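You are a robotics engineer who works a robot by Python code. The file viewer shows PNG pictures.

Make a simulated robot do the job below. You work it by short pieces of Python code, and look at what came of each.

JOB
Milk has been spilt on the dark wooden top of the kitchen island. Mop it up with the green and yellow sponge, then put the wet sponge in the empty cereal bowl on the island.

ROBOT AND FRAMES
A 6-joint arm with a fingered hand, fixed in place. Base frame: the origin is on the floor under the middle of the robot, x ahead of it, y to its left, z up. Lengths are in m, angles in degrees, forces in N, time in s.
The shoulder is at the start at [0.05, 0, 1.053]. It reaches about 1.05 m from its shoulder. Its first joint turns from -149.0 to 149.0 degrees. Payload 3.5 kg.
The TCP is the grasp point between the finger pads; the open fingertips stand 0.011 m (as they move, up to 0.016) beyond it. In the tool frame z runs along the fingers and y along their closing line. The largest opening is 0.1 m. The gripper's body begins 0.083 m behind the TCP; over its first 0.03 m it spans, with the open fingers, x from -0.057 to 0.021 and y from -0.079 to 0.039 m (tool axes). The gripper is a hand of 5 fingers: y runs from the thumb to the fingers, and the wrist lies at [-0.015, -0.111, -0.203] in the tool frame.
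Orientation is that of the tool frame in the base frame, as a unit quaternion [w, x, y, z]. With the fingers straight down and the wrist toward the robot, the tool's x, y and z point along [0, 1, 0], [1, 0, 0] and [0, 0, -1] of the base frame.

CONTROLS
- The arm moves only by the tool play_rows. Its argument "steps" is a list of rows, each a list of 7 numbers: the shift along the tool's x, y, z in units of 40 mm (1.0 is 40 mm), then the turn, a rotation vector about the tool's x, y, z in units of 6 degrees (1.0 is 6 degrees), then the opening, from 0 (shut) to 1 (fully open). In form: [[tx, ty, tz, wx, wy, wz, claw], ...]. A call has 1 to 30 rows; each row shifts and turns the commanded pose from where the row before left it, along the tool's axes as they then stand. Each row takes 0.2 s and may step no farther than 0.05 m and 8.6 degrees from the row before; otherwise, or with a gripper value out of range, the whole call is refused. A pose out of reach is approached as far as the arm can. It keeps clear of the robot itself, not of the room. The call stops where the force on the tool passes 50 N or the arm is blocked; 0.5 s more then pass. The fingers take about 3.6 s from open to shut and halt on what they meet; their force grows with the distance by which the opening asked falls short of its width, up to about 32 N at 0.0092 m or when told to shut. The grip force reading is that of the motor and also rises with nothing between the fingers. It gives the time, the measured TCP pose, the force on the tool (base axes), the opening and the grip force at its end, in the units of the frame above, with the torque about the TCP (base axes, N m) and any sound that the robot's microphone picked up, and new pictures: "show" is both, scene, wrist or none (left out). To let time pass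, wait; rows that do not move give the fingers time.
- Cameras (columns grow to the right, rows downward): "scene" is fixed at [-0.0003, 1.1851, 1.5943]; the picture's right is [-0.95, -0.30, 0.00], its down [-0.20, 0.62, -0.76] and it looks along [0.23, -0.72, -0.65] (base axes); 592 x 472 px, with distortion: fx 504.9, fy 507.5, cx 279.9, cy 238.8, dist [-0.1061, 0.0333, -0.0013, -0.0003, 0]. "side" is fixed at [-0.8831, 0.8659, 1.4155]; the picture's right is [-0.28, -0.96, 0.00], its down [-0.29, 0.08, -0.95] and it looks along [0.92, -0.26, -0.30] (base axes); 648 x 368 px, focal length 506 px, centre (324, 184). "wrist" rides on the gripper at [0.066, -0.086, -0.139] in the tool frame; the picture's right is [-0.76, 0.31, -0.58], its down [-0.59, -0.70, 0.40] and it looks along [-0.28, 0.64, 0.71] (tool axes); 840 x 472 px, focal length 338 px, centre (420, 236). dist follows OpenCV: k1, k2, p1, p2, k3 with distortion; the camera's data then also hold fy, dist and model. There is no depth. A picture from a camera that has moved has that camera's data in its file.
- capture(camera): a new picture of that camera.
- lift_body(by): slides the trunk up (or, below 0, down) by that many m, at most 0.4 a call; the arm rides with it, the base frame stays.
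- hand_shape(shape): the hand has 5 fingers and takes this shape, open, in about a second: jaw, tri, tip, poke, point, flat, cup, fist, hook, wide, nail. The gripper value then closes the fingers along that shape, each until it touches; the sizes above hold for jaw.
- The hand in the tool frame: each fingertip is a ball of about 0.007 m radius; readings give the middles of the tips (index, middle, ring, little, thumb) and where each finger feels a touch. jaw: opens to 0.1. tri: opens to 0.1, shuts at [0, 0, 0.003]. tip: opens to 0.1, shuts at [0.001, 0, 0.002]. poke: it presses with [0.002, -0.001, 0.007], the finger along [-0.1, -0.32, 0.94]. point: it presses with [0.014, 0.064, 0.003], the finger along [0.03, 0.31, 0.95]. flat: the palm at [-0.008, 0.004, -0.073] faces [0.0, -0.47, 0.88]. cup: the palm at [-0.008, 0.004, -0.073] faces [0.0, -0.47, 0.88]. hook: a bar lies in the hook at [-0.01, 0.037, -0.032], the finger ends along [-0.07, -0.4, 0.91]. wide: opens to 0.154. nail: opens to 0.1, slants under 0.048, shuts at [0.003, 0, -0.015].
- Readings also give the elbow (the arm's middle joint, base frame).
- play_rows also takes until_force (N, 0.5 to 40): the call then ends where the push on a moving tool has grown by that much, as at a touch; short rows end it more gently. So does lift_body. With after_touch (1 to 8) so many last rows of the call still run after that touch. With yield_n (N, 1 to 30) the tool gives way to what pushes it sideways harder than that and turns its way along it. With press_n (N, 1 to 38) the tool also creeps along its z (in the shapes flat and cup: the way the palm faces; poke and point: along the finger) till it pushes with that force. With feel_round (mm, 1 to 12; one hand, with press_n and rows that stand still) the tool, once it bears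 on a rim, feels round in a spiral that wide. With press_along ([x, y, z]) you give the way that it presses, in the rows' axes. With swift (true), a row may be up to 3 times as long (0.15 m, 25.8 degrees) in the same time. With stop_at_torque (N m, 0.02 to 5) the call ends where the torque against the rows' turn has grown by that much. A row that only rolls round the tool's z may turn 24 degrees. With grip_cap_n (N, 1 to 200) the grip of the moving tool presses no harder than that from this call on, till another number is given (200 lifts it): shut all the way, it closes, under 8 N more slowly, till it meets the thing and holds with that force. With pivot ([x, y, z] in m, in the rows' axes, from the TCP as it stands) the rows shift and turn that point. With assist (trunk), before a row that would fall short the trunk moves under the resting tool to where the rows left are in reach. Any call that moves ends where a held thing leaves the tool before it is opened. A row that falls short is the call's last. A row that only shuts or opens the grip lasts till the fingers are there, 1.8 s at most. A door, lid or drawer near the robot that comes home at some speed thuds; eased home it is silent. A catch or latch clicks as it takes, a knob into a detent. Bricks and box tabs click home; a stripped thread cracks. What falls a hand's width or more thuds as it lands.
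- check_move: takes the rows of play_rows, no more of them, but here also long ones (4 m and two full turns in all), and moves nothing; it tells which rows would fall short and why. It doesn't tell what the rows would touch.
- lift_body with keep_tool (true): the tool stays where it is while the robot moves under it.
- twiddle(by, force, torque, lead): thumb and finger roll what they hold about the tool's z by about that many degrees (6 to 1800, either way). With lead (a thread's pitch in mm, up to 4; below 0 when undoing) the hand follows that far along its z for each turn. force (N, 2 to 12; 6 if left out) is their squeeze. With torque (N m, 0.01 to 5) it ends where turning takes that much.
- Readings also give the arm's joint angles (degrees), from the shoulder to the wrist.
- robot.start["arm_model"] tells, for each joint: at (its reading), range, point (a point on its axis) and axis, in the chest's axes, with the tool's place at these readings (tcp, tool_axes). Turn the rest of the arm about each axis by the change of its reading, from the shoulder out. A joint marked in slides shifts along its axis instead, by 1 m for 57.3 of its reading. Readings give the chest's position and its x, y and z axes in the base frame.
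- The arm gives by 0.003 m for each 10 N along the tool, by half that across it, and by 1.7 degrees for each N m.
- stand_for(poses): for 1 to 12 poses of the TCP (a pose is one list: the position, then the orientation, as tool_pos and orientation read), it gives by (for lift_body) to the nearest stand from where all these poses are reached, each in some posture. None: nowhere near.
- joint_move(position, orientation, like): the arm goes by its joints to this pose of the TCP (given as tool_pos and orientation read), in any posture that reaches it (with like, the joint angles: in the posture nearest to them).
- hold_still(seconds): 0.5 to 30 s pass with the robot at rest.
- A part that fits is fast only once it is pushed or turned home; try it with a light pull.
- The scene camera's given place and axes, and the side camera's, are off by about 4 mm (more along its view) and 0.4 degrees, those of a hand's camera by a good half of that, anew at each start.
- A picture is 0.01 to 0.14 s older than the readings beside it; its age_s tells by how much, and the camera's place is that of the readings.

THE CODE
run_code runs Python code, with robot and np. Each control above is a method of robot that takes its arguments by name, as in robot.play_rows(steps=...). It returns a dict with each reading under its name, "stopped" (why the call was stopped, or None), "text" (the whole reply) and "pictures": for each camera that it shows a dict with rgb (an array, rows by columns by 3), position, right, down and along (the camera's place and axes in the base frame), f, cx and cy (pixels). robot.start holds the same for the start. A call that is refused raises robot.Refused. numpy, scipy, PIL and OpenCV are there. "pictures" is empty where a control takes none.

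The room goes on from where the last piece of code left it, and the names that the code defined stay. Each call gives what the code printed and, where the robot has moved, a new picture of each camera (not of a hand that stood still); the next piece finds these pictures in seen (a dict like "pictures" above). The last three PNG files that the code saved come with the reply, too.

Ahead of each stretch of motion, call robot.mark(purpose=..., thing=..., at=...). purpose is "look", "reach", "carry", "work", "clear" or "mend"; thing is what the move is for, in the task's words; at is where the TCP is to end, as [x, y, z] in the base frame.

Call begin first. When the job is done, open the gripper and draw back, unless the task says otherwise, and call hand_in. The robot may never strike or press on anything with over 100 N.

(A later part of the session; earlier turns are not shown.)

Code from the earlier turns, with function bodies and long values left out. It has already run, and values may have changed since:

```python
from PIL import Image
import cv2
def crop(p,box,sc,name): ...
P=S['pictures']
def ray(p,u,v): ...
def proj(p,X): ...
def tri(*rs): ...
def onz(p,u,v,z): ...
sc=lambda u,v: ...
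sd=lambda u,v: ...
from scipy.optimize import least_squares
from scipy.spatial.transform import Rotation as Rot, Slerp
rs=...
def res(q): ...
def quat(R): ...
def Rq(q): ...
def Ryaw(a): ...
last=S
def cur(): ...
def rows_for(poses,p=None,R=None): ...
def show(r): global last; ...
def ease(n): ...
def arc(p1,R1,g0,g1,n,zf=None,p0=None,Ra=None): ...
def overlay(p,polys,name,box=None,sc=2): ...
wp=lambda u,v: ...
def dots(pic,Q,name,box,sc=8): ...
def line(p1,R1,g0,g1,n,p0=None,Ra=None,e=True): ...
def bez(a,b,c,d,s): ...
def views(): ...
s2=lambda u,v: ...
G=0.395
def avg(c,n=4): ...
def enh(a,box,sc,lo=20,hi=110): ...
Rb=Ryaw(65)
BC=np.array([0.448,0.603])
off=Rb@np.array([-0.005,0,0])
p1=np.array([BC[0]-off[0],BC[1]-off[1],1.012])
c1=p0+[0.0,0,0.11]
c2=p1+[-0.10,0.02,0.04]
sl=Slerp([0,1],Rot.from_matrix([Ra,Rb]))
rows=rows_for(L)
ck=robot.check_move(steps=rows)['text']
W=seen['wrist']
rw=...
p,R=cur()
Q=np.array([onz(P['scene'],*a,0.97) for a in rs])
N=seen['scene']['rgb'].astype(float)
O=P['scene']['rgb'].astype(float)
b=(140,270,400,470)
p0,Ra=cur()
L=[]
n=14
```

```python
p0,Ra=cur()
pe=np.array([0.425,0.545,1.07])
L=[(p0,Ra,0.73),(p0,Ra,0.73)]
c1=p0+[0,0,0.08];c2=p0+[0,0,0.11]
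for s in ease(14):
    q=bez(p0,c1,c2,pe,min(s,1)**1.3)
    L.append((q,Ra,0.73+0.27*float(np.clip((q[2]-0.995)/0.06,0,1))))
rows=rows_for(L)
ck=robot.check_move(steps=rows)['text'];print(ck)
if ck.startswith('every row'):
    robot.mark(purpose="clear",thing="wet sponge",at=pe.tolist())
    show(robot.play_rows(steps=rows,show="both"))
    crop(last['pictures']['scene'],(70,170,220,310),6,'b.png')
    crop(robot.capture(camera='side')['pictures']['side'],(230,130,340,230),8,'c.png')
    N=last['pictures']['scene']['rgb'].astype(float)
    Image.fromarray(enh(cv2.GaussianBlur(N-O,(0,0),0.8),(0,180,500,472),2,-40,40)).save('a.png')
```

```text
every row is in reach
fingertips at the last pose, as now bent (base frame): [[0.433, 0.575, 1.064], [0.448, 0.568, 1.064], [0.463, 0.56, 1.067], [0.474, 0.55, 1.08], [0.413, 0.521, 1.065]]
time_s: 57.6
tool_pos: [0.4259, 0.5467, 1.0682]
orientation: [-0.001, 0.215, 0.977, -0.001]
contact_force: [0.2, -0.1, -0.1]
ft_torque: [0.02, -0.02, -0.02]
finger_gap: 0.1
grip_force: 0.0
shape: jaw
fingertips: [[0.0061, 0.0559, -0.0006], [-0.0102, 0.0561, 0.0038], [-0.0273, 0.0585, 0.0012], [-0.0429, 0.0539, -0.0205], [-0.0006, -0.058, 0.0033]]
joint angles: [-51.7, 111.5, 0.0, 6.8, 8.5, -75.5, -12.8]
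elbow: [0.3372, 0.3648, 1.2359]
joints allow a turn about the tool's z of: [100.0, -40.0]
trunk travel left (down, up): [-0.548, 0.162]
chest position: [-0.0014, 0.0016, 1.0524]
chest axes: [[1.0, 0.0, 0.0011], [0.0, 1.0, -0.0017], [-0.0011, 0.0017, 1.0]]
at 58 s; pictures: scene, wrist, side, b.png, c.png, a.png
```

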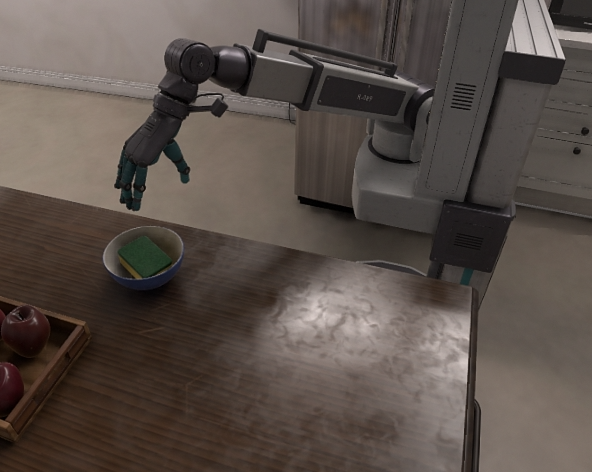

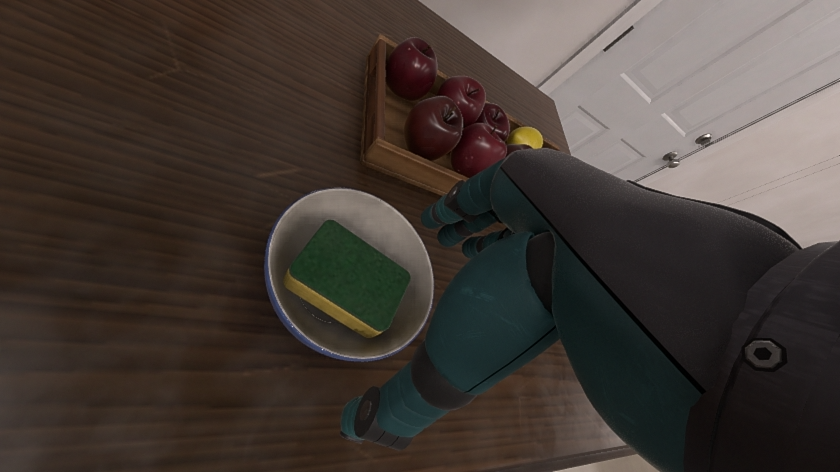

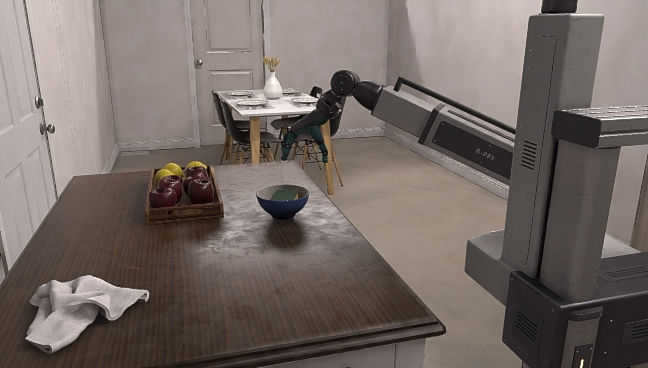

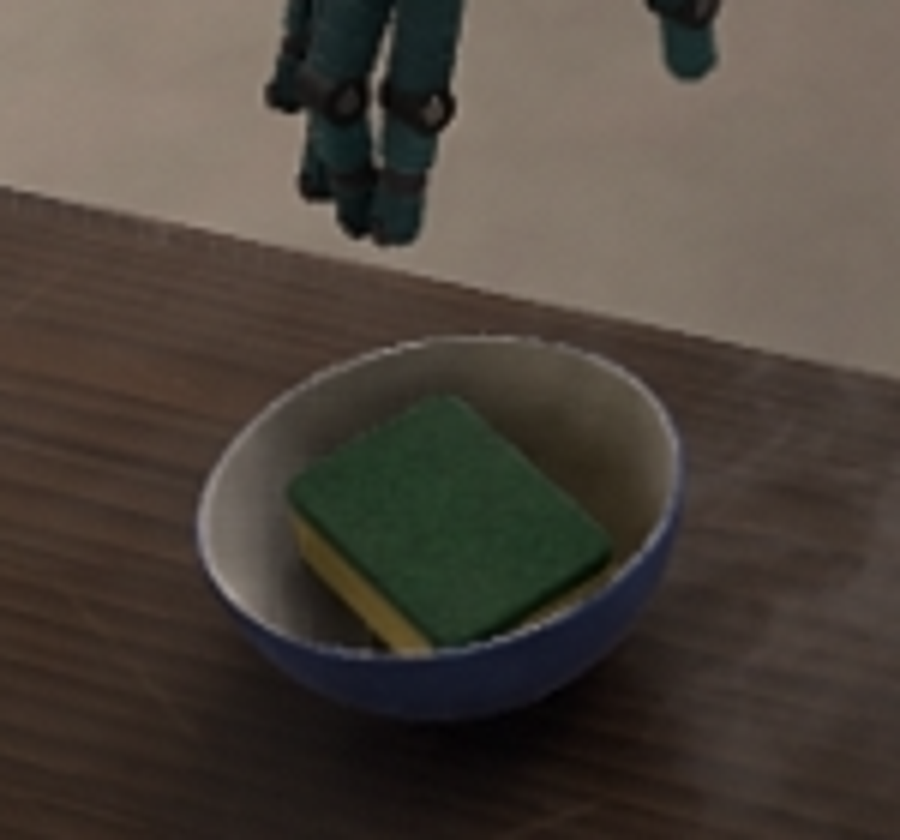

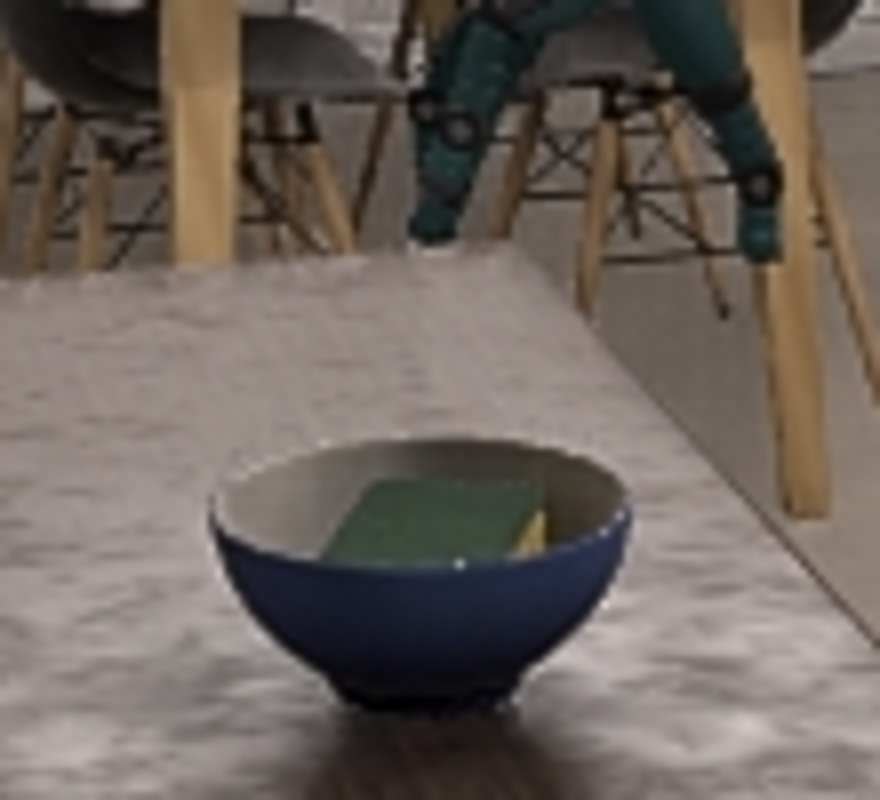

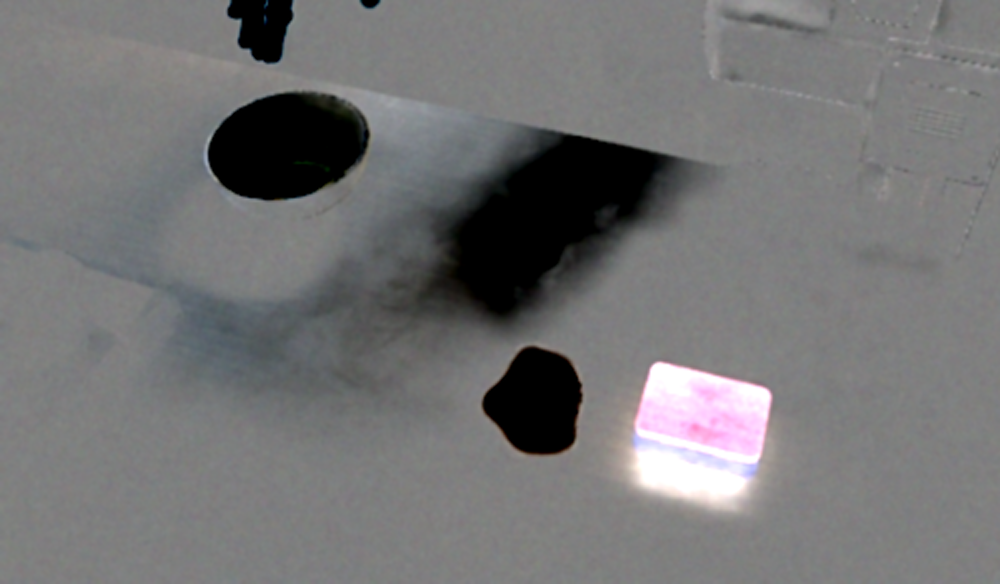

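Request:
hand_in()

```text
Handed in.
```

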